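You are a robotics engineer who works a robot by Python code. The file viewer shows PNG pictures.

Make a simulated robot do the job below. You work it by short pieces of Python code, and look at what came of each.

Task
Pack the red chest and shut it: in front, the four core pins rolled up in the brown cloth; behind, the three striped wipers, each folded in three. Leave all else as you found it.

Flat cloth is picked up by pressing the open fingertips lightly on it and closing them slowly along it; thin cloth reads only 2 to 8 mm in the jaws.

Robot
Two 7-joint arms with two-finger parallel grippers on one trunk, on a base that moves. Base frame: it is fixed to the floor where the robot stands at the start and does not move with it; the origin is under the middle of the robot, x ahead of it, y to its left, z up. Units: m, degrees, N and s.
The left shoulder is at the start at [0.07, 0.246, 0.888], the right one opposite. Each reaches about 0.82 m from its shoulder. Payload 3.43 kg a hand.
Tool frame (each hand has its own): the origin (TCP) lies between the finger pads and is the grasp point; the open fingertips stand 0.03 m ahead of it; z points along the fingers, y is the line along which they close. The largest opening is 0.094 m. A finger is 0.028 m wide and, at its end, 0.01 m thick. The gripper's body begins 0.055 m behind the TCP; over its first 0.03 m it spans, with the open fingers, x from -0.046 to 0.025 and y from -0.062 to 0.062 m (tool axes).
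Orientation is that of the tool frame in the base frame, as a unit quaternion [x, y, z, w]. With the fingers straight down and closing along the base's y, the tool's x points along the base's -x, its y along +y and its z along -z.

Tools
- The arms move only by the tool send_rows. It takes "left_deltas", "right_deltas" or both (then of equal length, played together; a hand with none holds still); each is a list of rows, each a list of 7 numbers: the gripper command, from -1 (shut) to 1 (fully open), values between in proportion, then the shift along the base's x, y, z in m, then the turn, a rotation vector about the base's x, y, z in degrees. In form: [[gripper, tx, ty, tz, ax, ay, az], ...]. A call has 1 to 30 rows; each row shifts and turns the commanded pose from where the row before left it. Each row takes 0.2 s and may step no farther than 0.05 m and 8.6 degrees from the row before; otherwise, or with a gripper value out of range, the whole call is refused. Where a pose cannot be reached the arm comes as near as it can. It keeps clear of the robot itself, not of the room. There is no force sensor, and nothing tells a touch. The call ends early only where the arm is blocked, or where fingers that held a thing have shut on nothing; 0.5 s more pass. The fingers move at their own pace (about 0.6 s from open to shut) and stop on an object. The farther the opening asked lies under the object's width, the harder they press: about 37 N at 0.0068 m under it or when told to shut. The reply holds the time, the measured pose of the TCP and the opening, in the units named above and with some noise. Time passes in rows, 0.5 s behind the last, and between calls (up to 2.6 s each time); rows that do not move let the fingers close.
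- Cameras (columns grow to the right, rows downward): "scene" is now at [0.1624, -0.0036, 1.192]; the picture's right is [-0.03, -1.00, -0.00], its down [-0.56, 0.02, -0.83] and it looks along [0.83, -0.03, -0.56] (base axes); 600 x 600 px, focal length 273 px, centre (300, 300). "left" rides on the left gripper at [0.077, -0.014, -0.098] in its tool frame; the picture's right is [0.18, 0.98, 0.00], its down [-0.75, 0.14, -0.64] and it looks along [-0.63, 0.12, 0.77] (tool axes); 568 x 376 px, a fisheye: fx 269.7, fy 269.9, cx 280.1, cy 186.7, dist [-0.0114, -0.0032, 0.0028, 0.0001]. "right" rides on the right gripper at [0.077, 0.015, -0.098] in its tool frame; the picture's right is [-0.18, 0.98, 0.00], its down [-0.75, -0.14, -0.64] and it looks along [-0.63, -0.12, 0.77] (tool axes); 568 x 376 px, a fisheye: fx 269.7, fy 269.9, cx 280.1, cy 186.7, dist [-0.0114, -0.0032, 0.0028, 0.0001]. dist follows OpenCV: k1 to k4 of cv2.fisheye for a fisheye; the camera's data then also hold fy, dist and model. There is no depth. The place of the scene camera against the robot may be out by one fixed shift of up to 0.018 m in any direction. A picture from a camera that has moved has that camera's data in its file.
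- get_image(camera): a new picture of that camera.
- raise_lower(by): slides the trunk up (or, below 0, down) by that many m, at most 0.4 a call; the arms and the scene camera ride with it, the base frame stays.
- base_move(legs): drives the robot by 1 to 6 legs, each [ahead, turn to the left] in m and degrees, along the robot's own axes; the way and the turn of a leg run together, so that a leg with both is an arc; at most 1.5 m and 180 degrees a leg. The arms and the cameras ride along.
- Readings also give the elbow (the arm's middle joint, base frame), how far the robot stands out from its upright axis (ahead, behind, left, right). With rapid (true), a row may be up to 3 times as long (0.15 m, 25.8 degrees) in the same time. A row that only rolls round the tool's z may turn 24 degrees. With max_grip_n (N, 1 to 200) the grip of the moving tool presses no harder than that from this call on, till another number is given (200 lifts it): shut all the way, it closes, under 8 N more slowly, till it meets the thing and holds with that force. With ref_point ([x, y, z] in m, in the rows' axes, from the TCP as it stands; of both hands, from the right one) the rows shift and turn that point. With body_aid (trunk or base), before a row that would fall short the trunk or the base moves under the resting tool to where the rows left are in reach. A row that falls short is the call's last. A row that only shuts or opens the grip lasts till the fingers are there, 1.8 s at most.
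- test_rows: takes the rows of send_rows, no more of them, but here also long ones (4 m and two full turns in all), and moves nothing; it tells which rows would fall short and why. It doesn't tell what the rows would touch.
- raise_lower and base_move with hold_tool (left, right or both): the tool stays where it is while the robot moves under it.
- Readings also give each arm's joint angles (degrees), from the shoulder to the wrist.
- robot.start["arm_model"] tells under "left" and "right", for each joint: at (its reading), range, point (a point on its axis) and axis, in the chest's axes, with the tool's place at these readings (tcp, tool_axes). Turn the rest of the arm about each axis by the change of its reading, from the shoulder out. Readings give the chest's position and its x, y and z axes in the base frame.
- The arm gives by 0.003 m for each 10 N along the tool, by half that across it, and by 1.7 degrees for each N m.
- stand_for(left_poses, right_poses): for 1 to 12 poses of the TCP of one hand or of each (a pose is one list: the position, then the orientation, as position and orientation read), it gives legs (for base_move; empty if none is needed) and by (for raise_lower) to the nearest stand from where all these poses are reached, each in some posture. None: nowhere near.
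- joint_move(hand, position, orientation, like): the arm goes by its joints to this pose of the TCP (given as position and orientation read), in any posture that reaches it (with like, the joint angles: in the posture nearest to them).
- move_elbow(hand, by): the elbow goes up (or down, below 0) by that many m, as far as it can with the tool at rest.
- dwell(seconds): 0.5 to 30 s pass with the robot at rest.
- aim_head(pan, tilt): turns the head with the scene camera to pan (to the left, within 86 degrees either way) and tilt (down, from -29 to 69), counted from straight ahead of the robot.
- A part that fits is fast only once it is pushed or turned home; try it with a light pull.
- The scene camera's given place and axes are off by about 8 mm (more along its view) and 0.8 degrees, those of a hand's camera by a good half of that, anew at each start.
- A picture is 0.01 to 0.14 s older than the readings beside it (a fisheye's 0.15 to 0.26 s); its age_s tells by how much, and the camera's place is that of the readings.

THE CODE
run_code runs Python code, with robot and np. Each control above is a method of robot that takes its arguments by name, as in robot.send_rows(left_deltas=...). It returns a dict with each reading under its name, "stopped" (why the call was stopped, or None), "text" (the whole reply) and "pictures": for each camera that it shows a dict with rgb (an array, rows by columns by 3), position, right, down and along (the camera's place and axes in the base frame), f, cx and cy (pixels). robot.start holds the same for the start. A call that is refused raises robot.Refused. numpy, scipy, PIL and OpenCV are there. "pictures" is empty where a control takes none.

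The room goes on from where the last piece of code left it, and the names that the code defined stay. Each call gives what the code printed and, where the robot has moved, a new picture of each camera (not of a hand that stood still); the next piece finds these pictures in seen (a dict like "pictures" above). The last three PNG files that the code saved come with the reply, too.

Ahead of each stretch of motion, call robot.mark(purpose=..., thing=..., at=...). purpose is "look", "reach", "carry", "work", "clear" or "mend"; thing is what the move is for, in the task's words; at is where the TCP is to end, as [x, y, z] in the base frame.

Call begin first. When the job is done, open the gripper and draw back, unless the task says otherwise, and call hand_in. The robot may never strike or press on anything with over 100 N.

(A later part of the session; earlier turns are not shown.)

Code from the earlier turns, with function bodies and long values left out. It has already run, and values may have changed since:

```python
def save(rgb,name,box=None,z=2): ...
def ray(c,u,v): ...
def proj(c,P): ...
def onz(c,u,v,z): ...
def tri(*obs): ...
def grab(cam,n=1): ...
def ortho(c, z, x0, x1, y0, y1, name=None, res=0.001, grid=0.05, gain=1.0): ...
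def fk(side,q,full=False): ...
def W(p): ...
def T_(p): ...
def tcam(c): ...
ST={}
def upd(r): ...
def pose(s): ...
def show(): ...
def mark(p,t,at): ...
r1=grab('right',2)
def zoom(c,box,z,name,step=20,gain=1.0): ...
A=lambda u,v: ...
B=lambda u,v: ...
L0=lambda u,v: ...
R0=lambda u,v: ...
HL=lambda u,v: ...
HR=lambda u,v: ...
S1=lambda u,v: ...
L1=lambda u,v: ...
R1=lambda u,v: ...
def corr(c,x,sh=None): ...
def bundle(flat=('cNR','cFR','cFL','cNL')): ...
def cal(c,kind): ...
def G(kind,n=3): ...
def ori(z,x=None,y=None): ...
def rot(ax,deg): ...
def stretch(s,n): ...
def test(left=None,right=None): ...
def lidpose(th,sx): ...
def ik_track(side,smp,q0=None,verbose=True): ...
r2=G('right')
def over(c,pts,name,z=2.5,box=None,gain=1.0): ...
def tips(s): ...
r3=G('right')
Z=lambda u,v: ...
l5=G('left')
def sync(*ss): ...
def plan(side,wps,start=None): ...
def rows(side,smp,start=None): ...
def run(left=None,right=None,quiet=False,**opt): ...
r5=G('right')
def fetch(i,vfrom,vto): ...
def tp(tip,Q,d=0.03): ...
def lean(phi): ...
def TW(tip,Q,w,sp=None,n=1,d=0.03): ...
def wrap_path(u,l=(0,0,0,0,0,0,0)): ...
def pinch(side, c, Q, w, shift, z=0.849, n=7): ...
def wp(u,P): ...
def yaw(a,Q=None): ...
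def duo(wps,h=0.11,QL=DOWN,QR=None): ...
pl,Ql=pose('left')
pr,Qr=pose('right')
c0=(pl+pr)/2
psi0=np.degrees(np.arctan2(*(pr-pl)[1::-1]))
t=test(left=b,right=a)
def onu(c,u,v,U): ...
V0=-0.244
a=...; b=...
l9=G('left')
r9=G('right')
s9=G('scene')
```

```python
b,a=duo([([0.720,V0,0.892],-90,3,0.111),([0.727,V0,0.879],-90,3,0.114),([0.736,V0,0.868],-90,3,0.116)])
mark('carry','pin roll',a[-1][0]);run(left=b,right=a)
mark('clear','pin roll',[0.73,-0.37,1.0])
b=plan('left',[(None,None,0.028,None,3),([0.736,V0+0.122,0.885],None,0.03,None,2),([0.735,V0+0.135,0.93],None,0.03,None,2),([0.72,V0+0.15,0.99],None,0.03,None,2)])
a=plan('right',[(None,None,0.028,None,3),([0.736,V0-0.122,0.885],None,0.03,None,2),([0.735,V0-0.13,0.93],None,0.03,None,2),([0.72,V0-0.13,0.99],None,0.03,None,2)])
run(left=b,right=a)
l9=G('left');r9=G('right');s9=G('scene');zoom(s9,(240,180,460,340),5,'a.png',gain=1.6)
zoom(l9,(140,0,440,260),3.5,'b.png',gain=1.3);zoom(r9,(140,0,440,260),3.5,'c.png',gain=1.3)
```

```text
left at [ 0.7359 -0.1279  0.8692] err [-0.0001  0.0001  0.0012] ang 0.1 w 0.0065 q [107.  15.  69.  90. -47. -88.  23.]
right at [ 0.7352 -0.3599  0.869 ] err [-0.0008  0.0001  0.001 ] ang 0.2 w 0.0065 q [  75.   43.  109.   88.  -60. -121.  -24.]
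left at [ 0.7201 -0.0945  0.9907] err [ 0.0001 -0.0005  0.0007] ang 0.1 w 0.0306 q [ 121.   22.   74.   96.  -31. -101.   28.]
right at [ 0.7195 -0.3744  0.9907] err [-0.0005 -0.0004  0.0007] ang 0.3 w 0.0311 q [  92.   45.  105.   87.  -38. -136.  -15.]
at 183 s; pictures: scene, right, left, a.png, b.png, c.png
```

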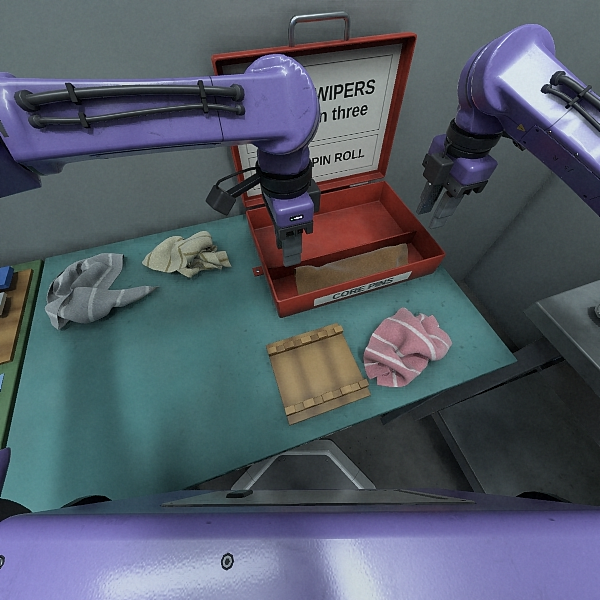

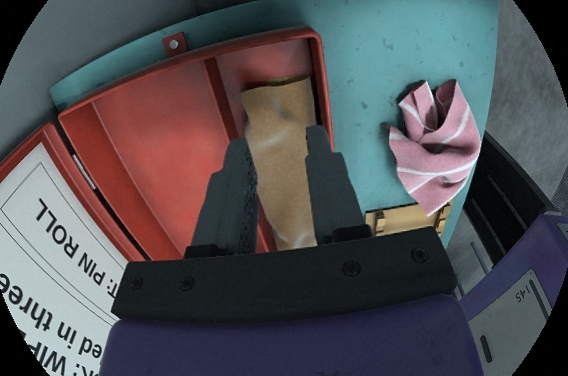

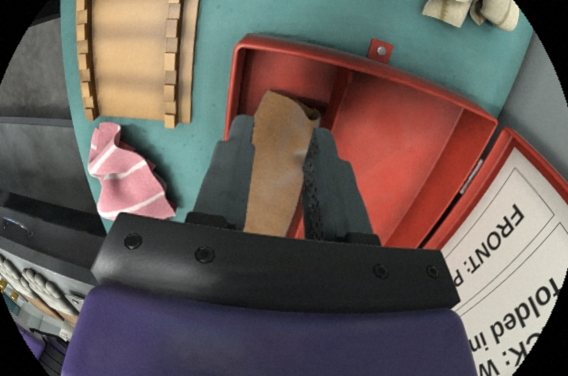

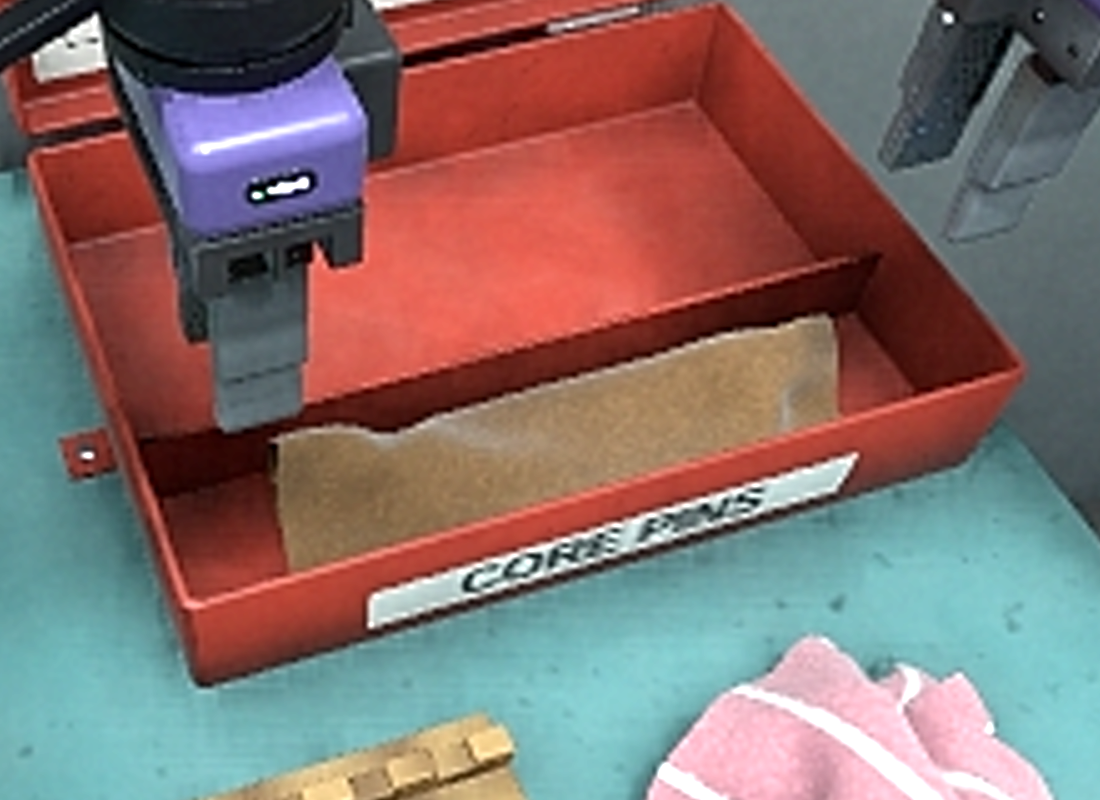

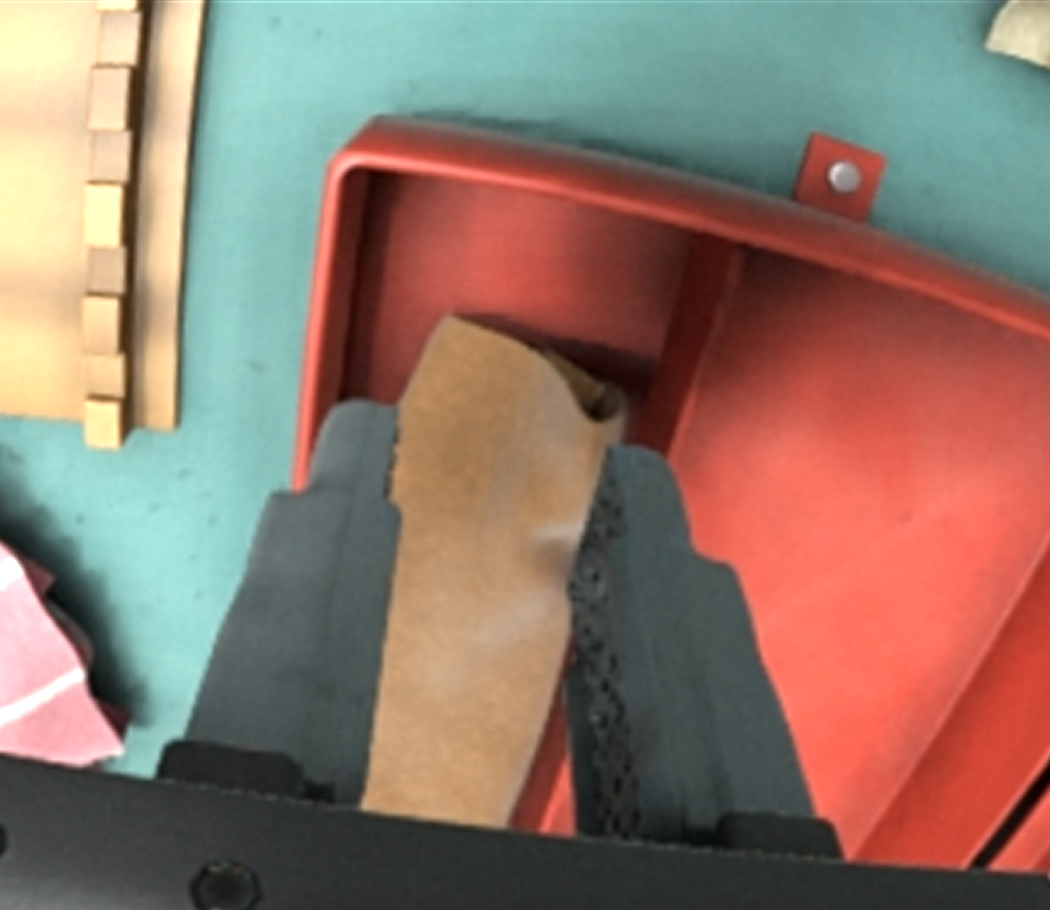

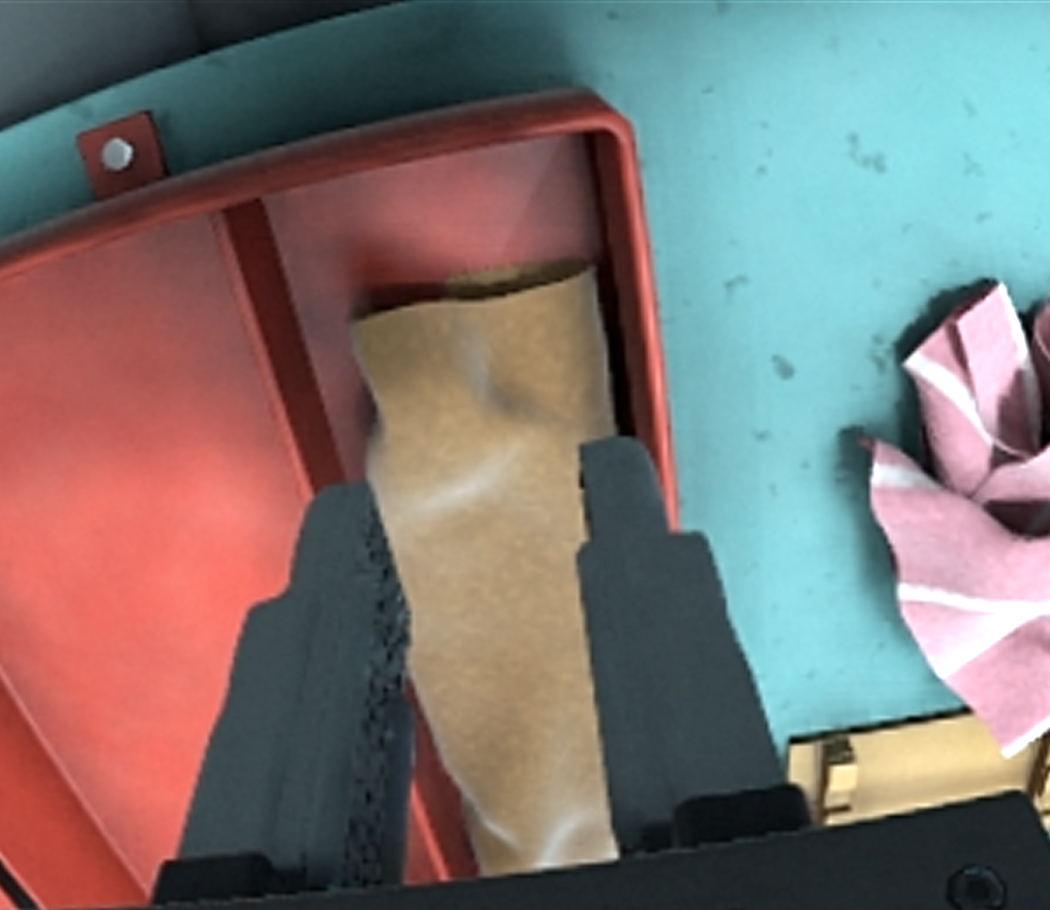

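```python
s9=G('scene',8);r9=G('right',6)
zoom(s9,(350,295,465,395),10,'a.png',gain=1.2);zoom(r9,(370,65,500,225),7,'b.png',gain=1.0)
zoom(r2,(330,0,520,200),5.5,'c.png')
```

```text
at 183 s; pictures: a.png, b.png, c.png
```

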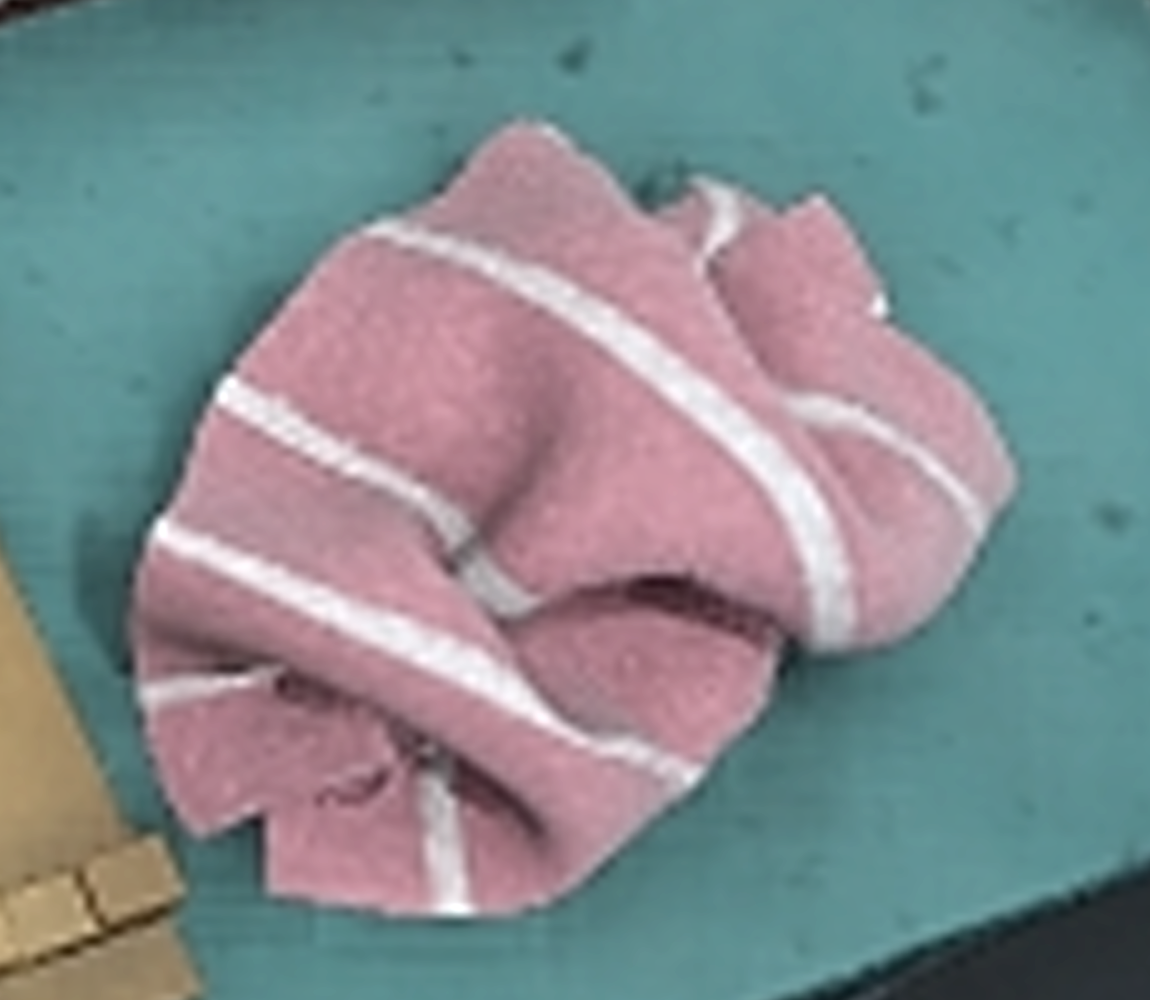

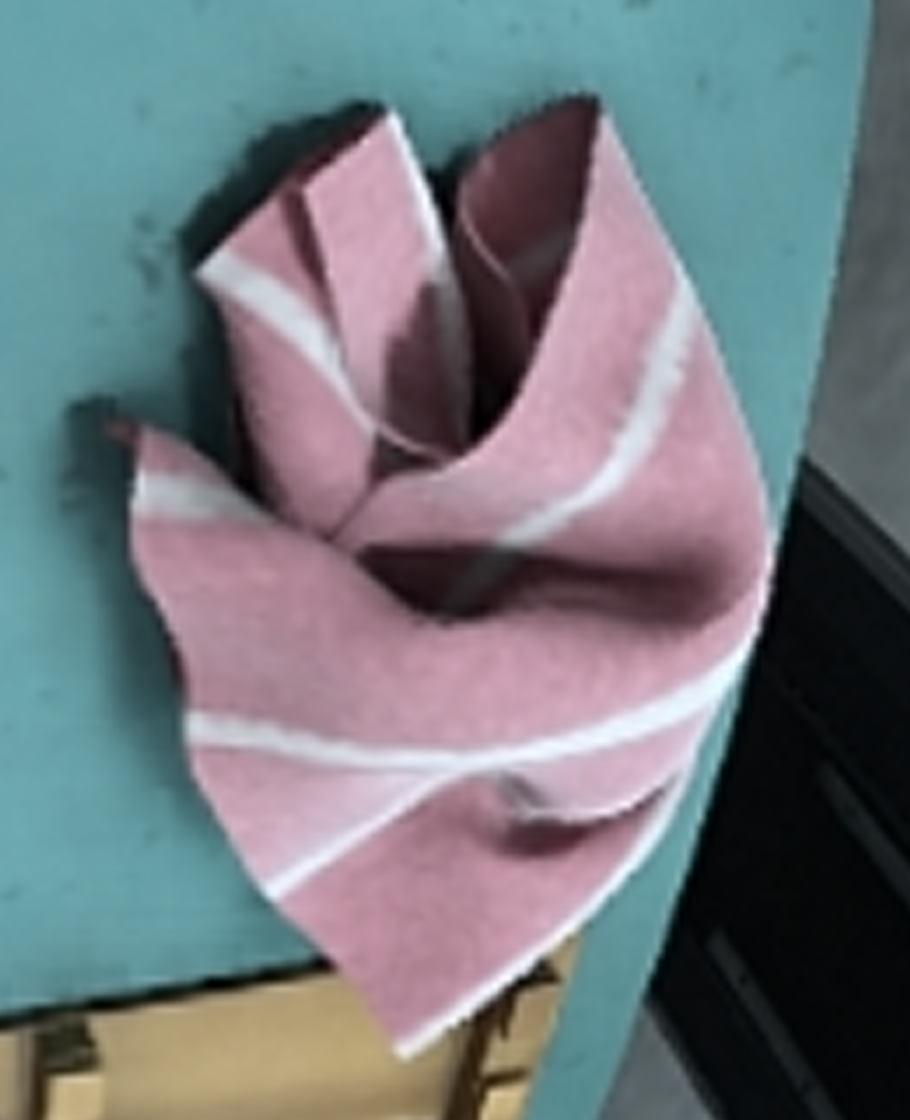

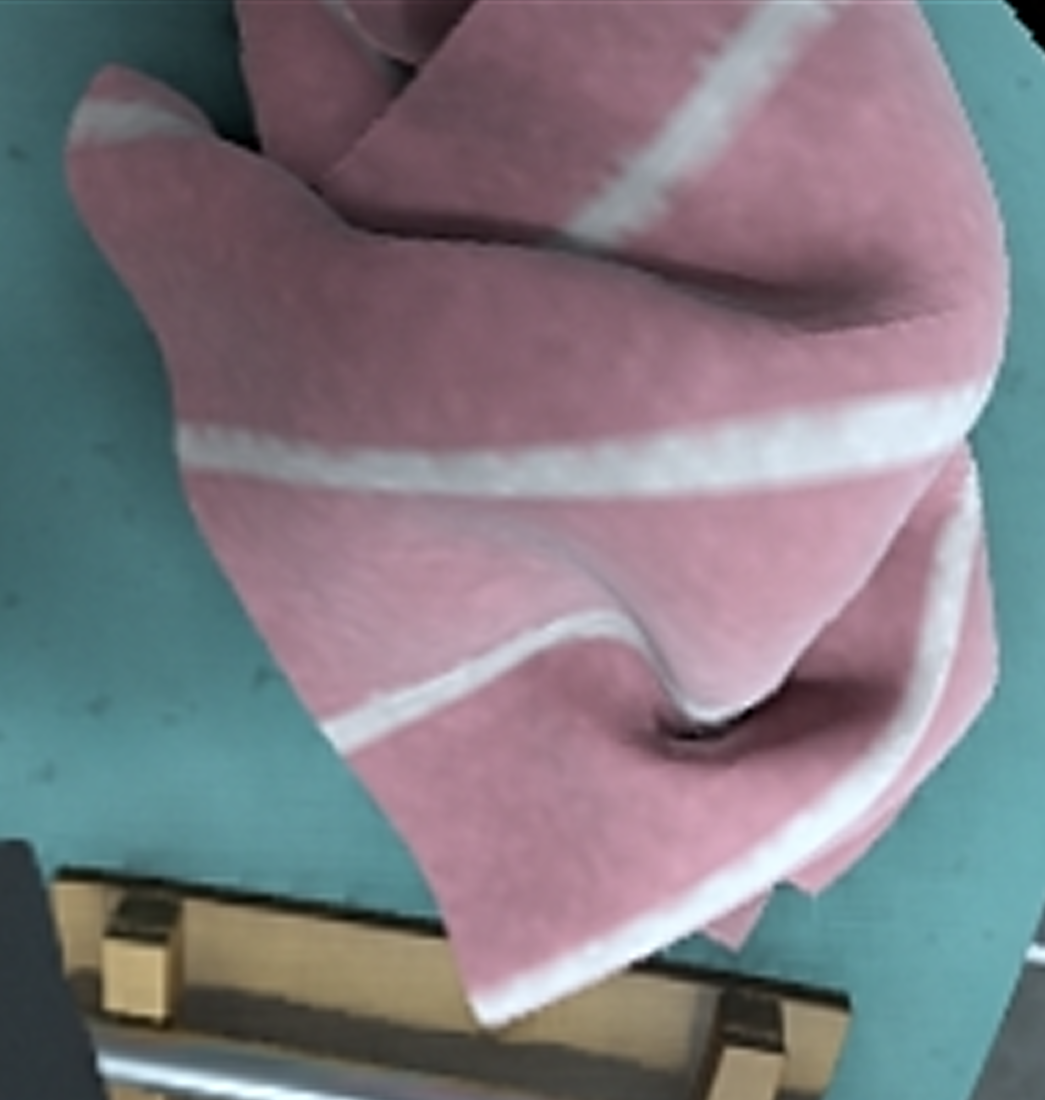

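```python
Sa=lambda u,v:(s9,350+u/10,295+v/10);Rb=lambda u,v:(r9,370+u/7,65+v/7);Rc=lambda u,v:(r2,330+u/5.5,v/5.5)
L5=lambda u,v:(l5,u/2.5,v/2.5)
print('C1',tri(Sa(203,836),Rc(738,950),L5(308,57)))
print('C3',tri(Sa(268,888),Rc(813,893),L5(290,18)))
print('s1',tri(Sa(145,693),L5(303,135)))
print('s2',tri(Sa(160,528),Rc(488,1015),Rb(403,1050),L5(238,225)))
print('s3',tri(Sa(228,390),Rc(335,737),Rb(270,888),L5(207,275)))
print('s4',tri(Sa(375,232),Rc(178,447),Rb(190,727),L5(133,318)))
print('s5',tri(Sa(545,128),Rc(72,125),Rb(135,490)))
print('C4',tri(Sa(818,198),Rb(303,186)))
print('C2 ray',[onz(*Rb(108,424),z) for z in(0.82,0.83,0.84)])
zoom(r3 if 0 else r5,(240,0,420,80),7,'a.png')
zoom(l9,(75,105,200,235),8,'b.png')
zoom(cal(r1,'right'),(195,0,320,85),9,'c.png')
```

```text
C1 (array([ 0.5082, -0.176 ,  0.827 ]), [0.002, 0.0006, 0.0016])
C3 (array([ 0.4962, -0.1858,  0.8216]), [0.0008, 0.0005, 0.0009])
s1 (array([ 0.5384, -0.1842,  0.8139]), [0.0005, 0.0005])
s2 (array([ 0.5522, -0.1817,  0.8632]), [0.0013, 0.0013, 0.0002, 0.002])
s3 (array([ 0.5795, -0.2133,  0.8449]), [0.0015, 0.0006, 0.0003, 0.0019])
s4 (array([ 0.6002, -0.2562,  0.8467]), [0.0012, 0.0005, 0.0006, 0.0005])
s5 (array([ 0.6114, -0.3011,  0.8427]), [0.001, 0.0011, 0.0006])
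C4 (array([ 0.5817, -0.3484,  0.8367]), [0.0006, 0.0006])
C2 ray [array([ 0.6087, -0.3011,  0.82  ]), array([ 0.6122, -0.3068,  0.83  ]), array([ 0.6157, -0.3125,  0.84  ])]
at 183 s; pictures: a.png, b.png, c.png
```

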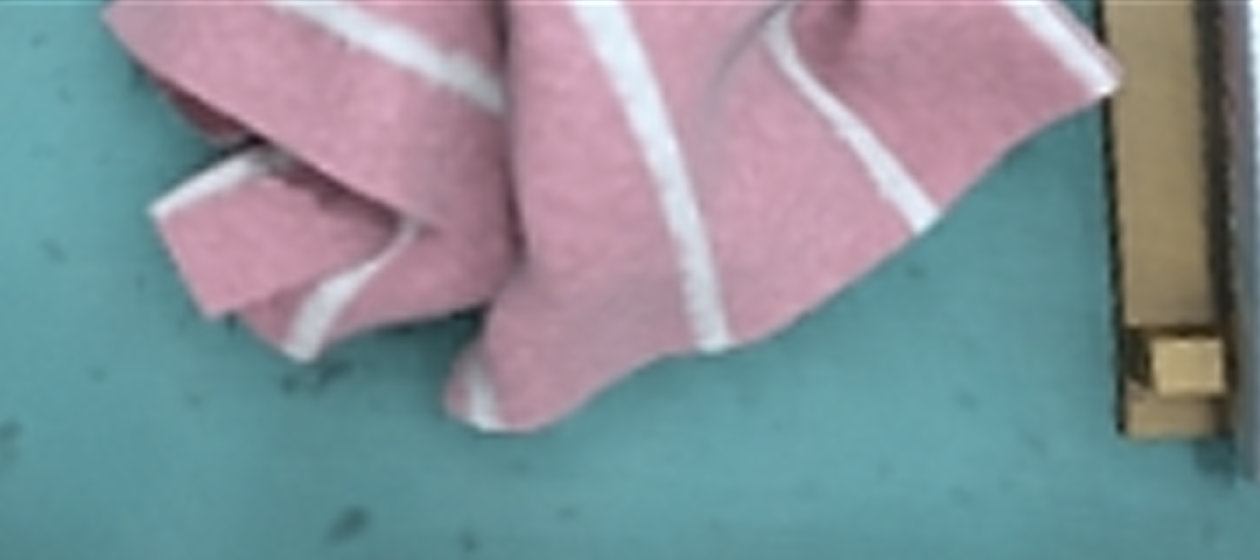

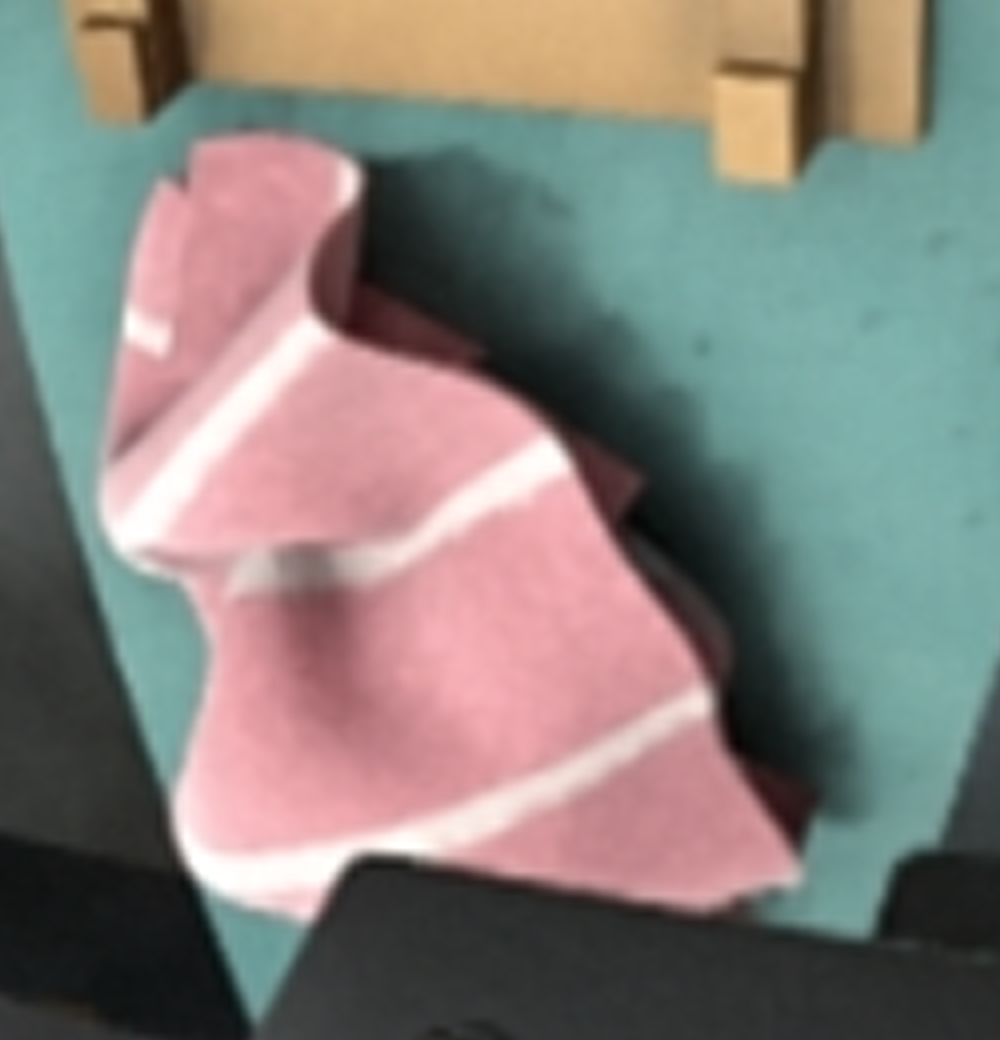

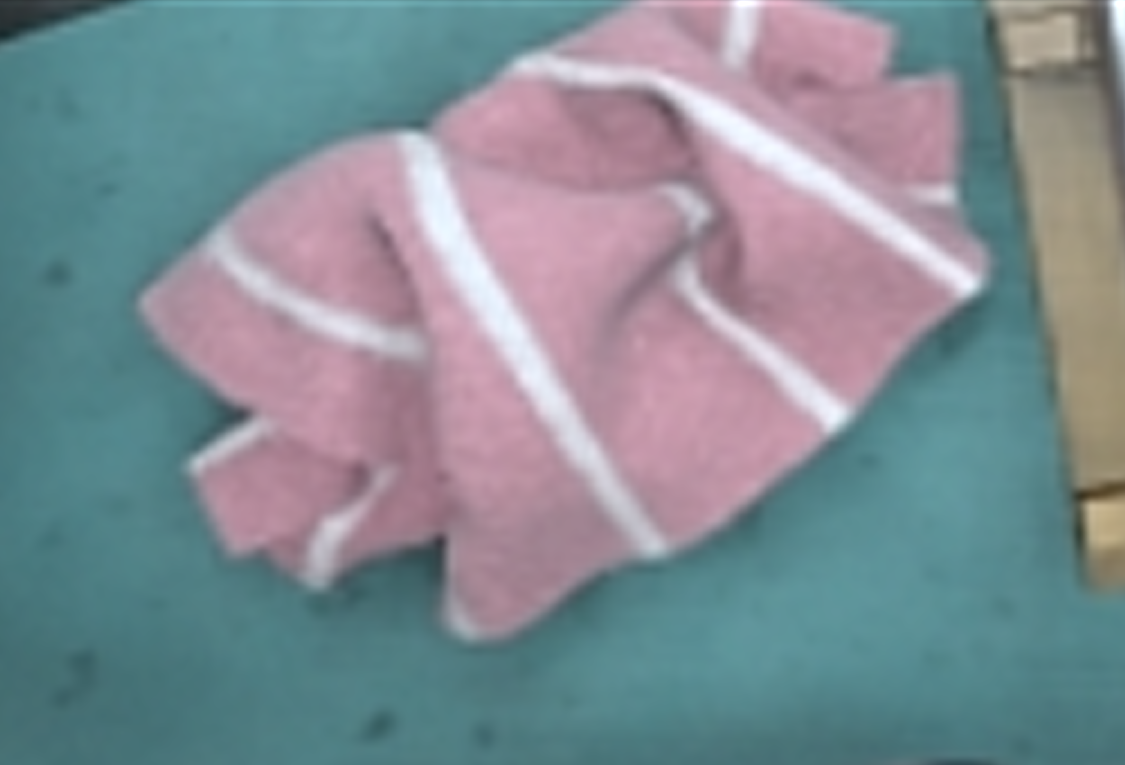

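```python
def tool(zd,xd): return ori(zd,x=xd)
QL45=ori([0.25,-0.8,-0.55],x=[0,0.55,-0.8])
mark('reach','pink striped wiper',[0.609,-0.296,0.856])
a=plan('right',[([0.64,-0.32,0.975],yaw(35),0.032,None,7),([0.609,-0.296,0.905],yaw(-5),0.032,None,5)])
b=plan('left',[([0.66,0.10,1.02],ori([0.1,-0.45,-0.85],x=[0,1,0]),0.04,None,12)])
t=test(left=b,right=a)
if 'every row' in t['text']:
    run(left=b,right=a)
    r9=G('right');over(r9,[[0.6114,-0.3011,0.8427],[0.609,-0.302,0.82],[0.5817,-0.3484,0.8367],[0.609,-0.311,0.826],[0.609,-0.281,0.826]],'a.png',4,(140,0,440,260))
```

```text
every row is in reach
left at [0.66   0.0988 1.0211] err [-0.     -0.0012  0.0011] ang 0.2 w 0.0396 q [129.  86.  79. 142. -39. -91.  12.]
right at [ 0.6091 -0.2959  0.9061] err [0.0001 0.0001 0.0011] ang 0.4 w 0.0311 q [ 100.   59.   84.  122.  -49. -109.   85.]
at 186 s; pictures: scene, right, left, a.png
```

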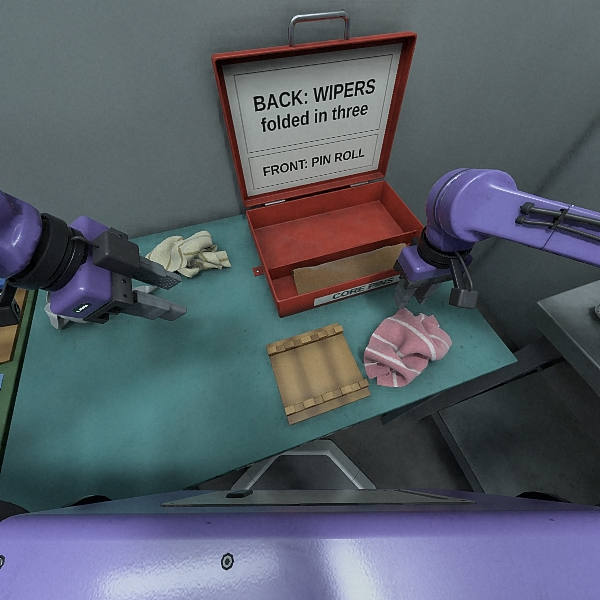

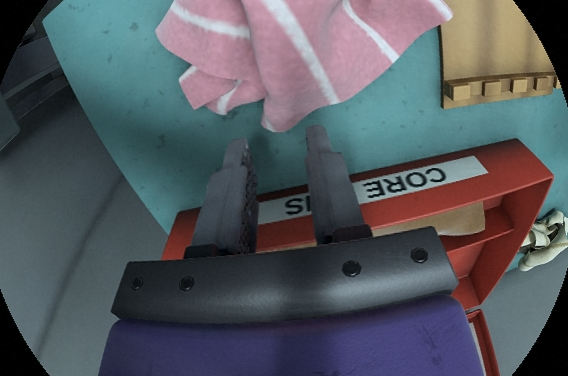

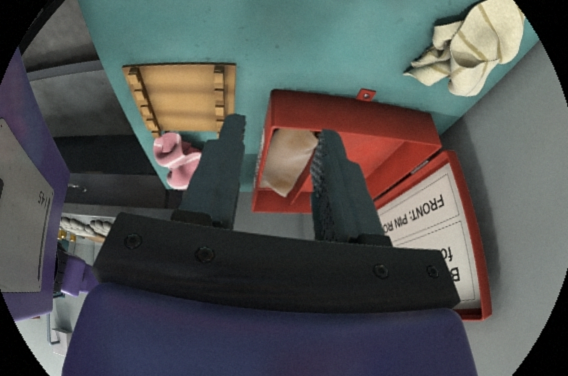

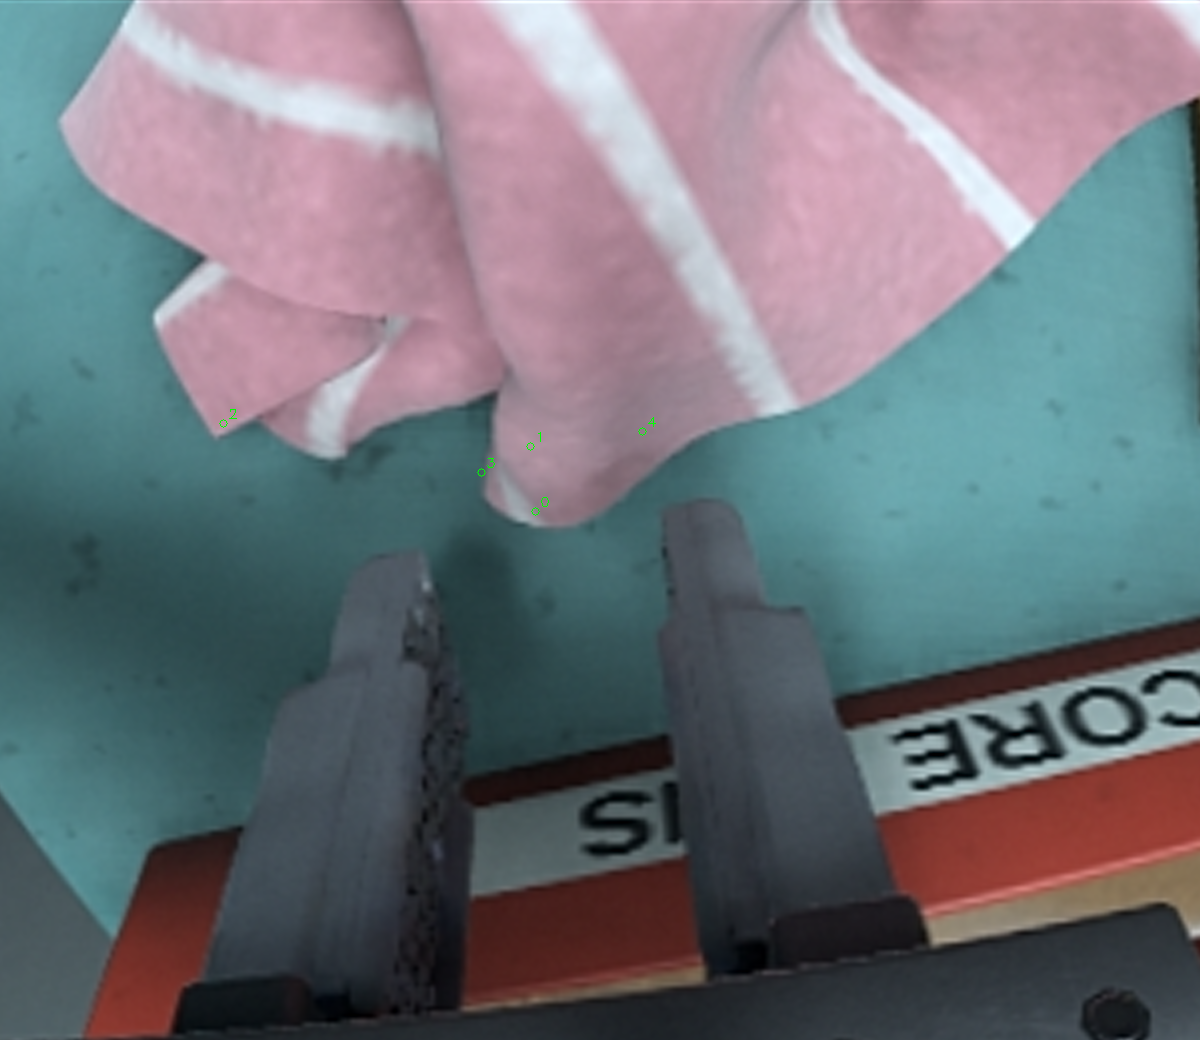

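```python
run(right=plan('right',[([0.606,-0.299,0.875],None,0.032,0.015),([0.606,-0.299,0.855],None,0.032,0.01),(None,None,0.0,None,3),(None,None,0,None,1)]),max_grip_n=200)
if ST['right_gripper_width']>0.001:
    mark('carry','pink striped wiper',[0.63,-0.14,1.26])
    run(right=plan('right',[([0.604,-0.297,0.88],None,0,0.012),([0.59,-0.27,1.03],rot('v',-15)@yaw(10),0,0.035)]))
    upd(robot.raise_lower(by=0.12));sync()
    run(right=plan('right',[([0.61,-0.22,1.24],rot('v',-28)@yaw(25),0,0.035),([0.63,-0.14,1.26],rot('v',-35)@yaw(35),0,0.025)]))
    show()
    s9=G('scene',4);l9=G('left');r9=G('right')
    zoom(s9,(200,100,450,450),3.2,'a.png',gain=1.2)
```

```text
right at [ 0.6058 -0.2985  0.857 ] err [-0.0002  0.0005  0.002 ] ang 0.4 w 0.0029 q [  95.   60.   81.  123.  -58. -103.   82.]
right at [ 0.5893 -0.27    1.0314] err [-0.0007  0.      0.0014] ang 0.1 w 0.0029 q [ 114.   63.   94.  130.  -40. -113.   78.]
right at [ 0.6303 -0.1398  1.2606] err [0.0003 0.0002 0.0006] ang 0.4 w 0.0029 q [ 122.   37.  104.  121.  -47. -112.   71.]
left [0.6598 0.0994 1.1406] z [ 0.1  -0.46 -0.88] y [ 0.99 -0.    0.12] w 0.0396 q [128.4, 86.1, 79.2, 142.4, -39.2, -90.7, 12.5]
right [ 0.6303 -0.1398  1.2606] z [ 0.57 -0.   -0.82] y [-0.47  0.82 -0.33] w 0.0029 q [121.5, 37.1, 104.1, 121.0, -47.0, -112.1, 71.1]
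t 201.6 stopped None base [0.262, 0.0565, -11.1] chest [0.2704 0.0232 1.1872]
at 203 s; pictures: scene, right, left, a.png
```

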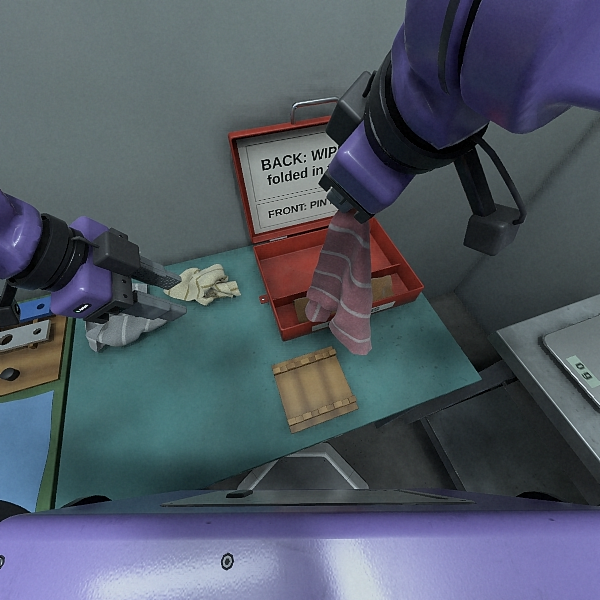

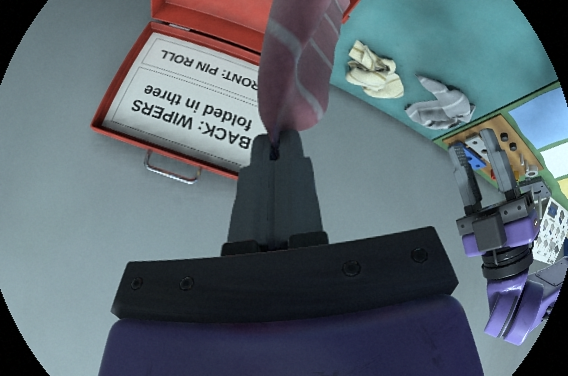

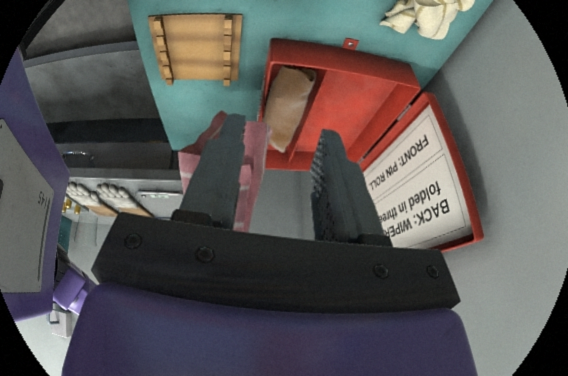

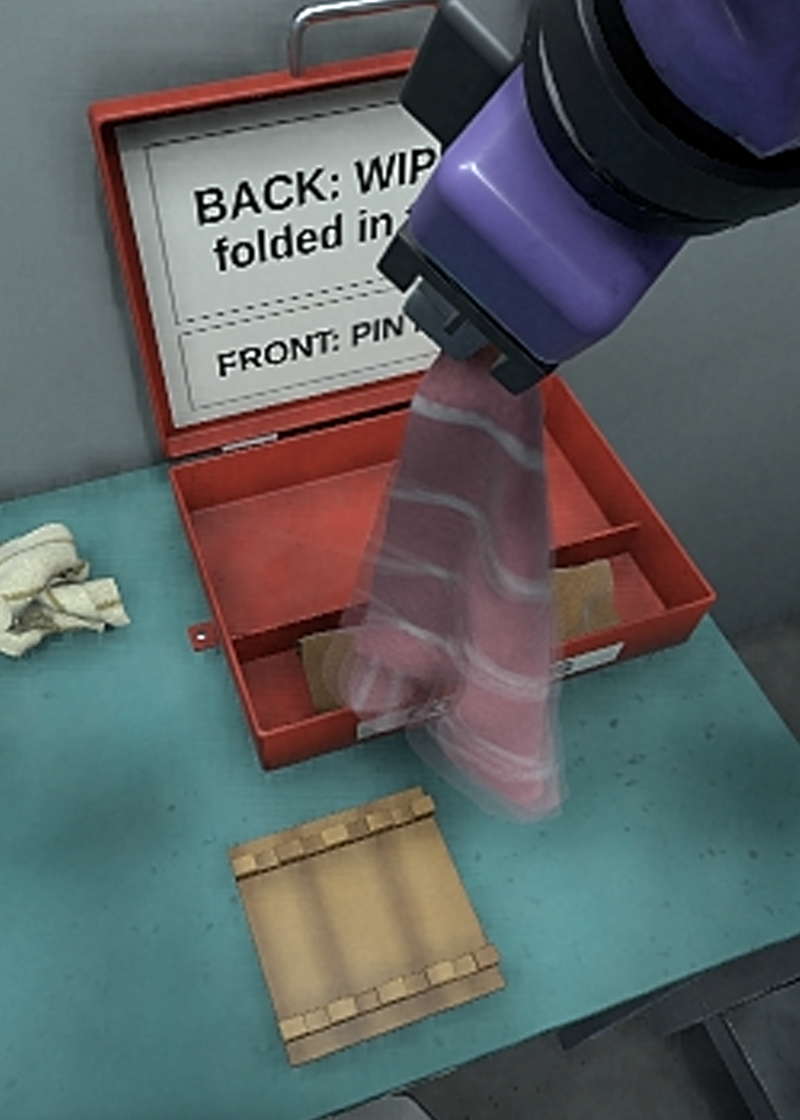

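```python
def side_ori(s,pitch,az=0):
    # fingers point across towards the other hand, pitch below level, az turns them forward; camera underneath/outside
    sg=-1 if s=='left' else 1;p=np.radians(pitch);h=np.array([np.sin(np.radians(az)),sg*np.cos(np.radians(az)),0])
    return ori(h*np.cos(p)+[0,0,-np.sin(p)],x=-h*np.sin(p)+[0,0,-np.cos(p)])
mark('reach','pink striped wiper',[0.63,-0.08,1.02])
b=plan('left',[([0.66,0.07,1.07],side_ori('left',30,0),0.07,0.03,5)])
t=test(left=b)
if 'every row' in t['text']: run(left=b)
upd(robot.dwell(seconds=3))
s9=G('scene',1);l9=G('left',1);r9=G('right',1)
zoom(s9,(270,190,410,380),6,'a.png',gain=1.4);zoom(l9,(130,0,430,250),4,'b.png',gain=1.1)
```

```text
left hand would fall short: row 2, 3, 4 (row 2: joint 4 at its end (1 is at the shoulder); short by 0.016 m and 7.0 degrees; the last pose is in reach with the trunk moved by 0.05 m; with body_aid the robot looks for a place from which the rows are in reach)
at 207 s; pictures: scene, a.png, b.png
```

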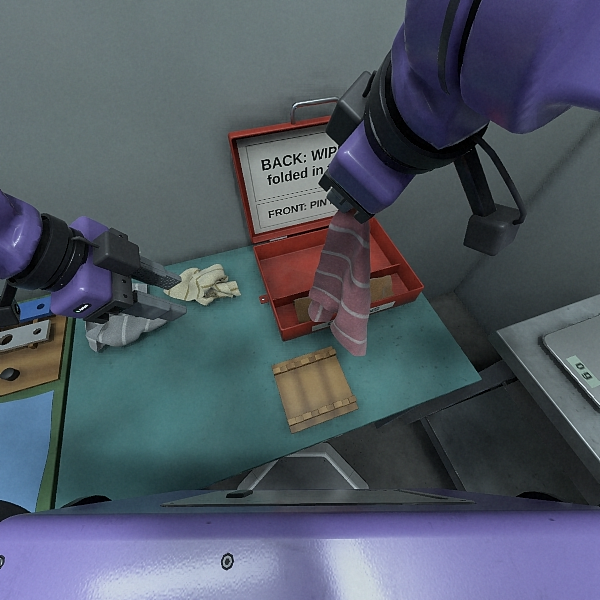

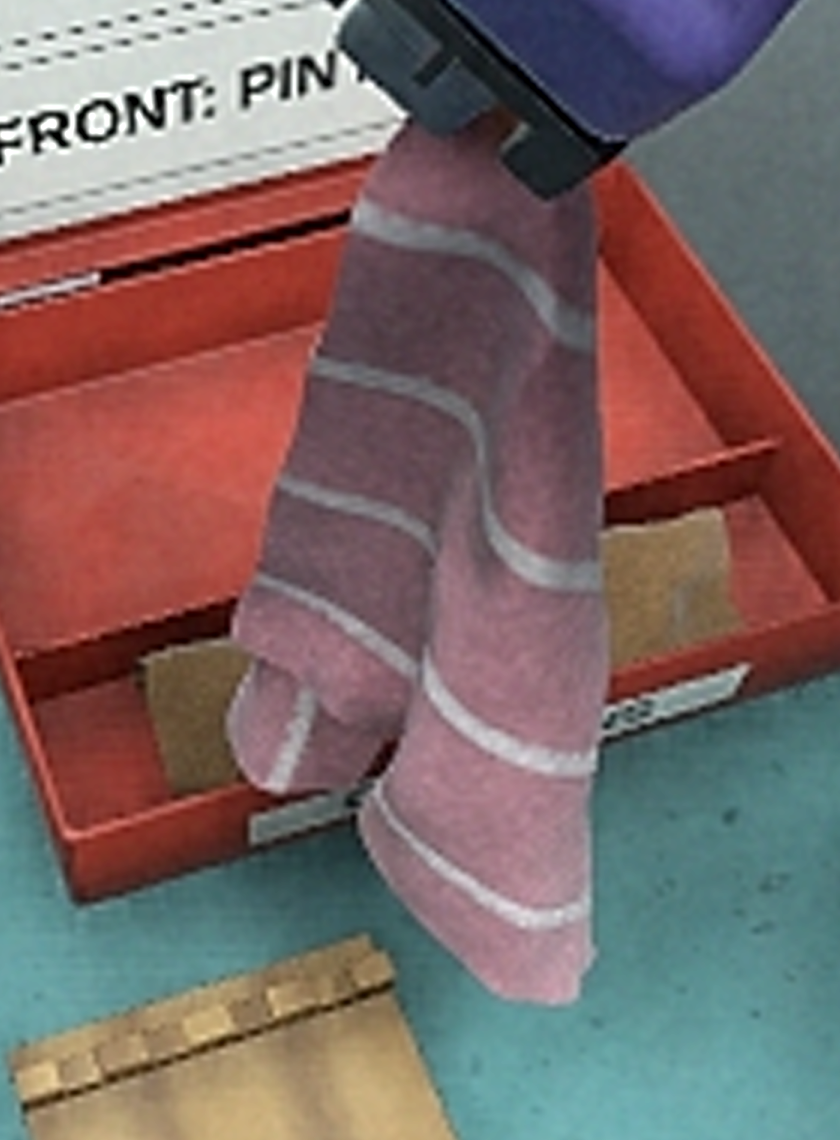

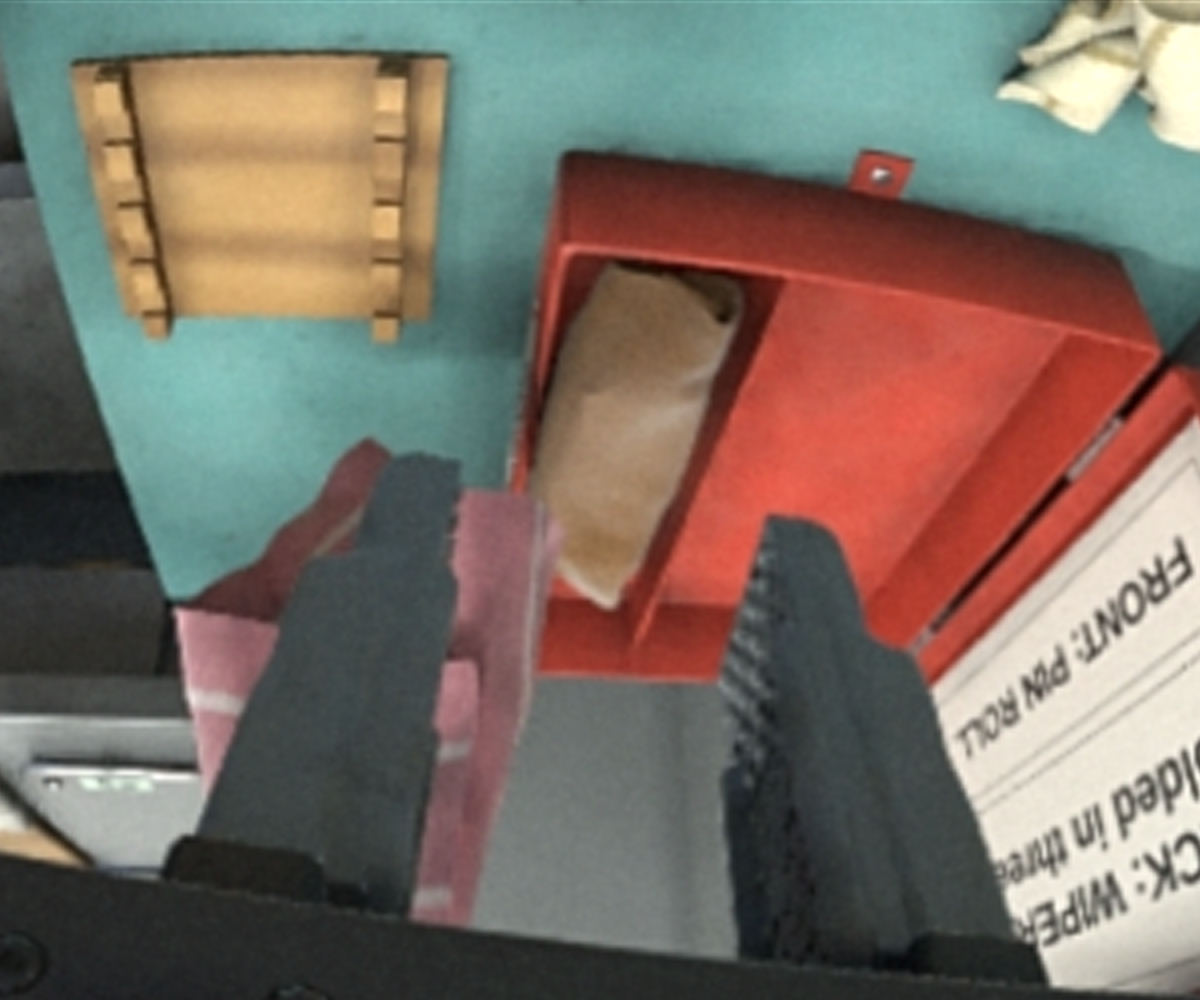

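```python
b=plan('left',[([0.68,0.02,1.04],side_ori('left',28,0),0.07,0.03,5)])
t=test(left=b)
if 'every row' in t['text']: run(left=b)
s9=G('scene',1);l9=G('left',1)
zoom(s9,(270,190,410,380),6,'a.png',gain=1.4);zoom(l9,(130,0,430,250),4,'b.png',gain=1.1)
```

```text
every row is in reach
left at [0.6801 0.0198 1.0406] err [ 0.0001 -0.0002  0.0006] ang 0.1 w 0.0695 q [108.  86.  60. 139. -52. -29. -38.]
at 210 s; pictures: scene, left, a.png, b.png
```

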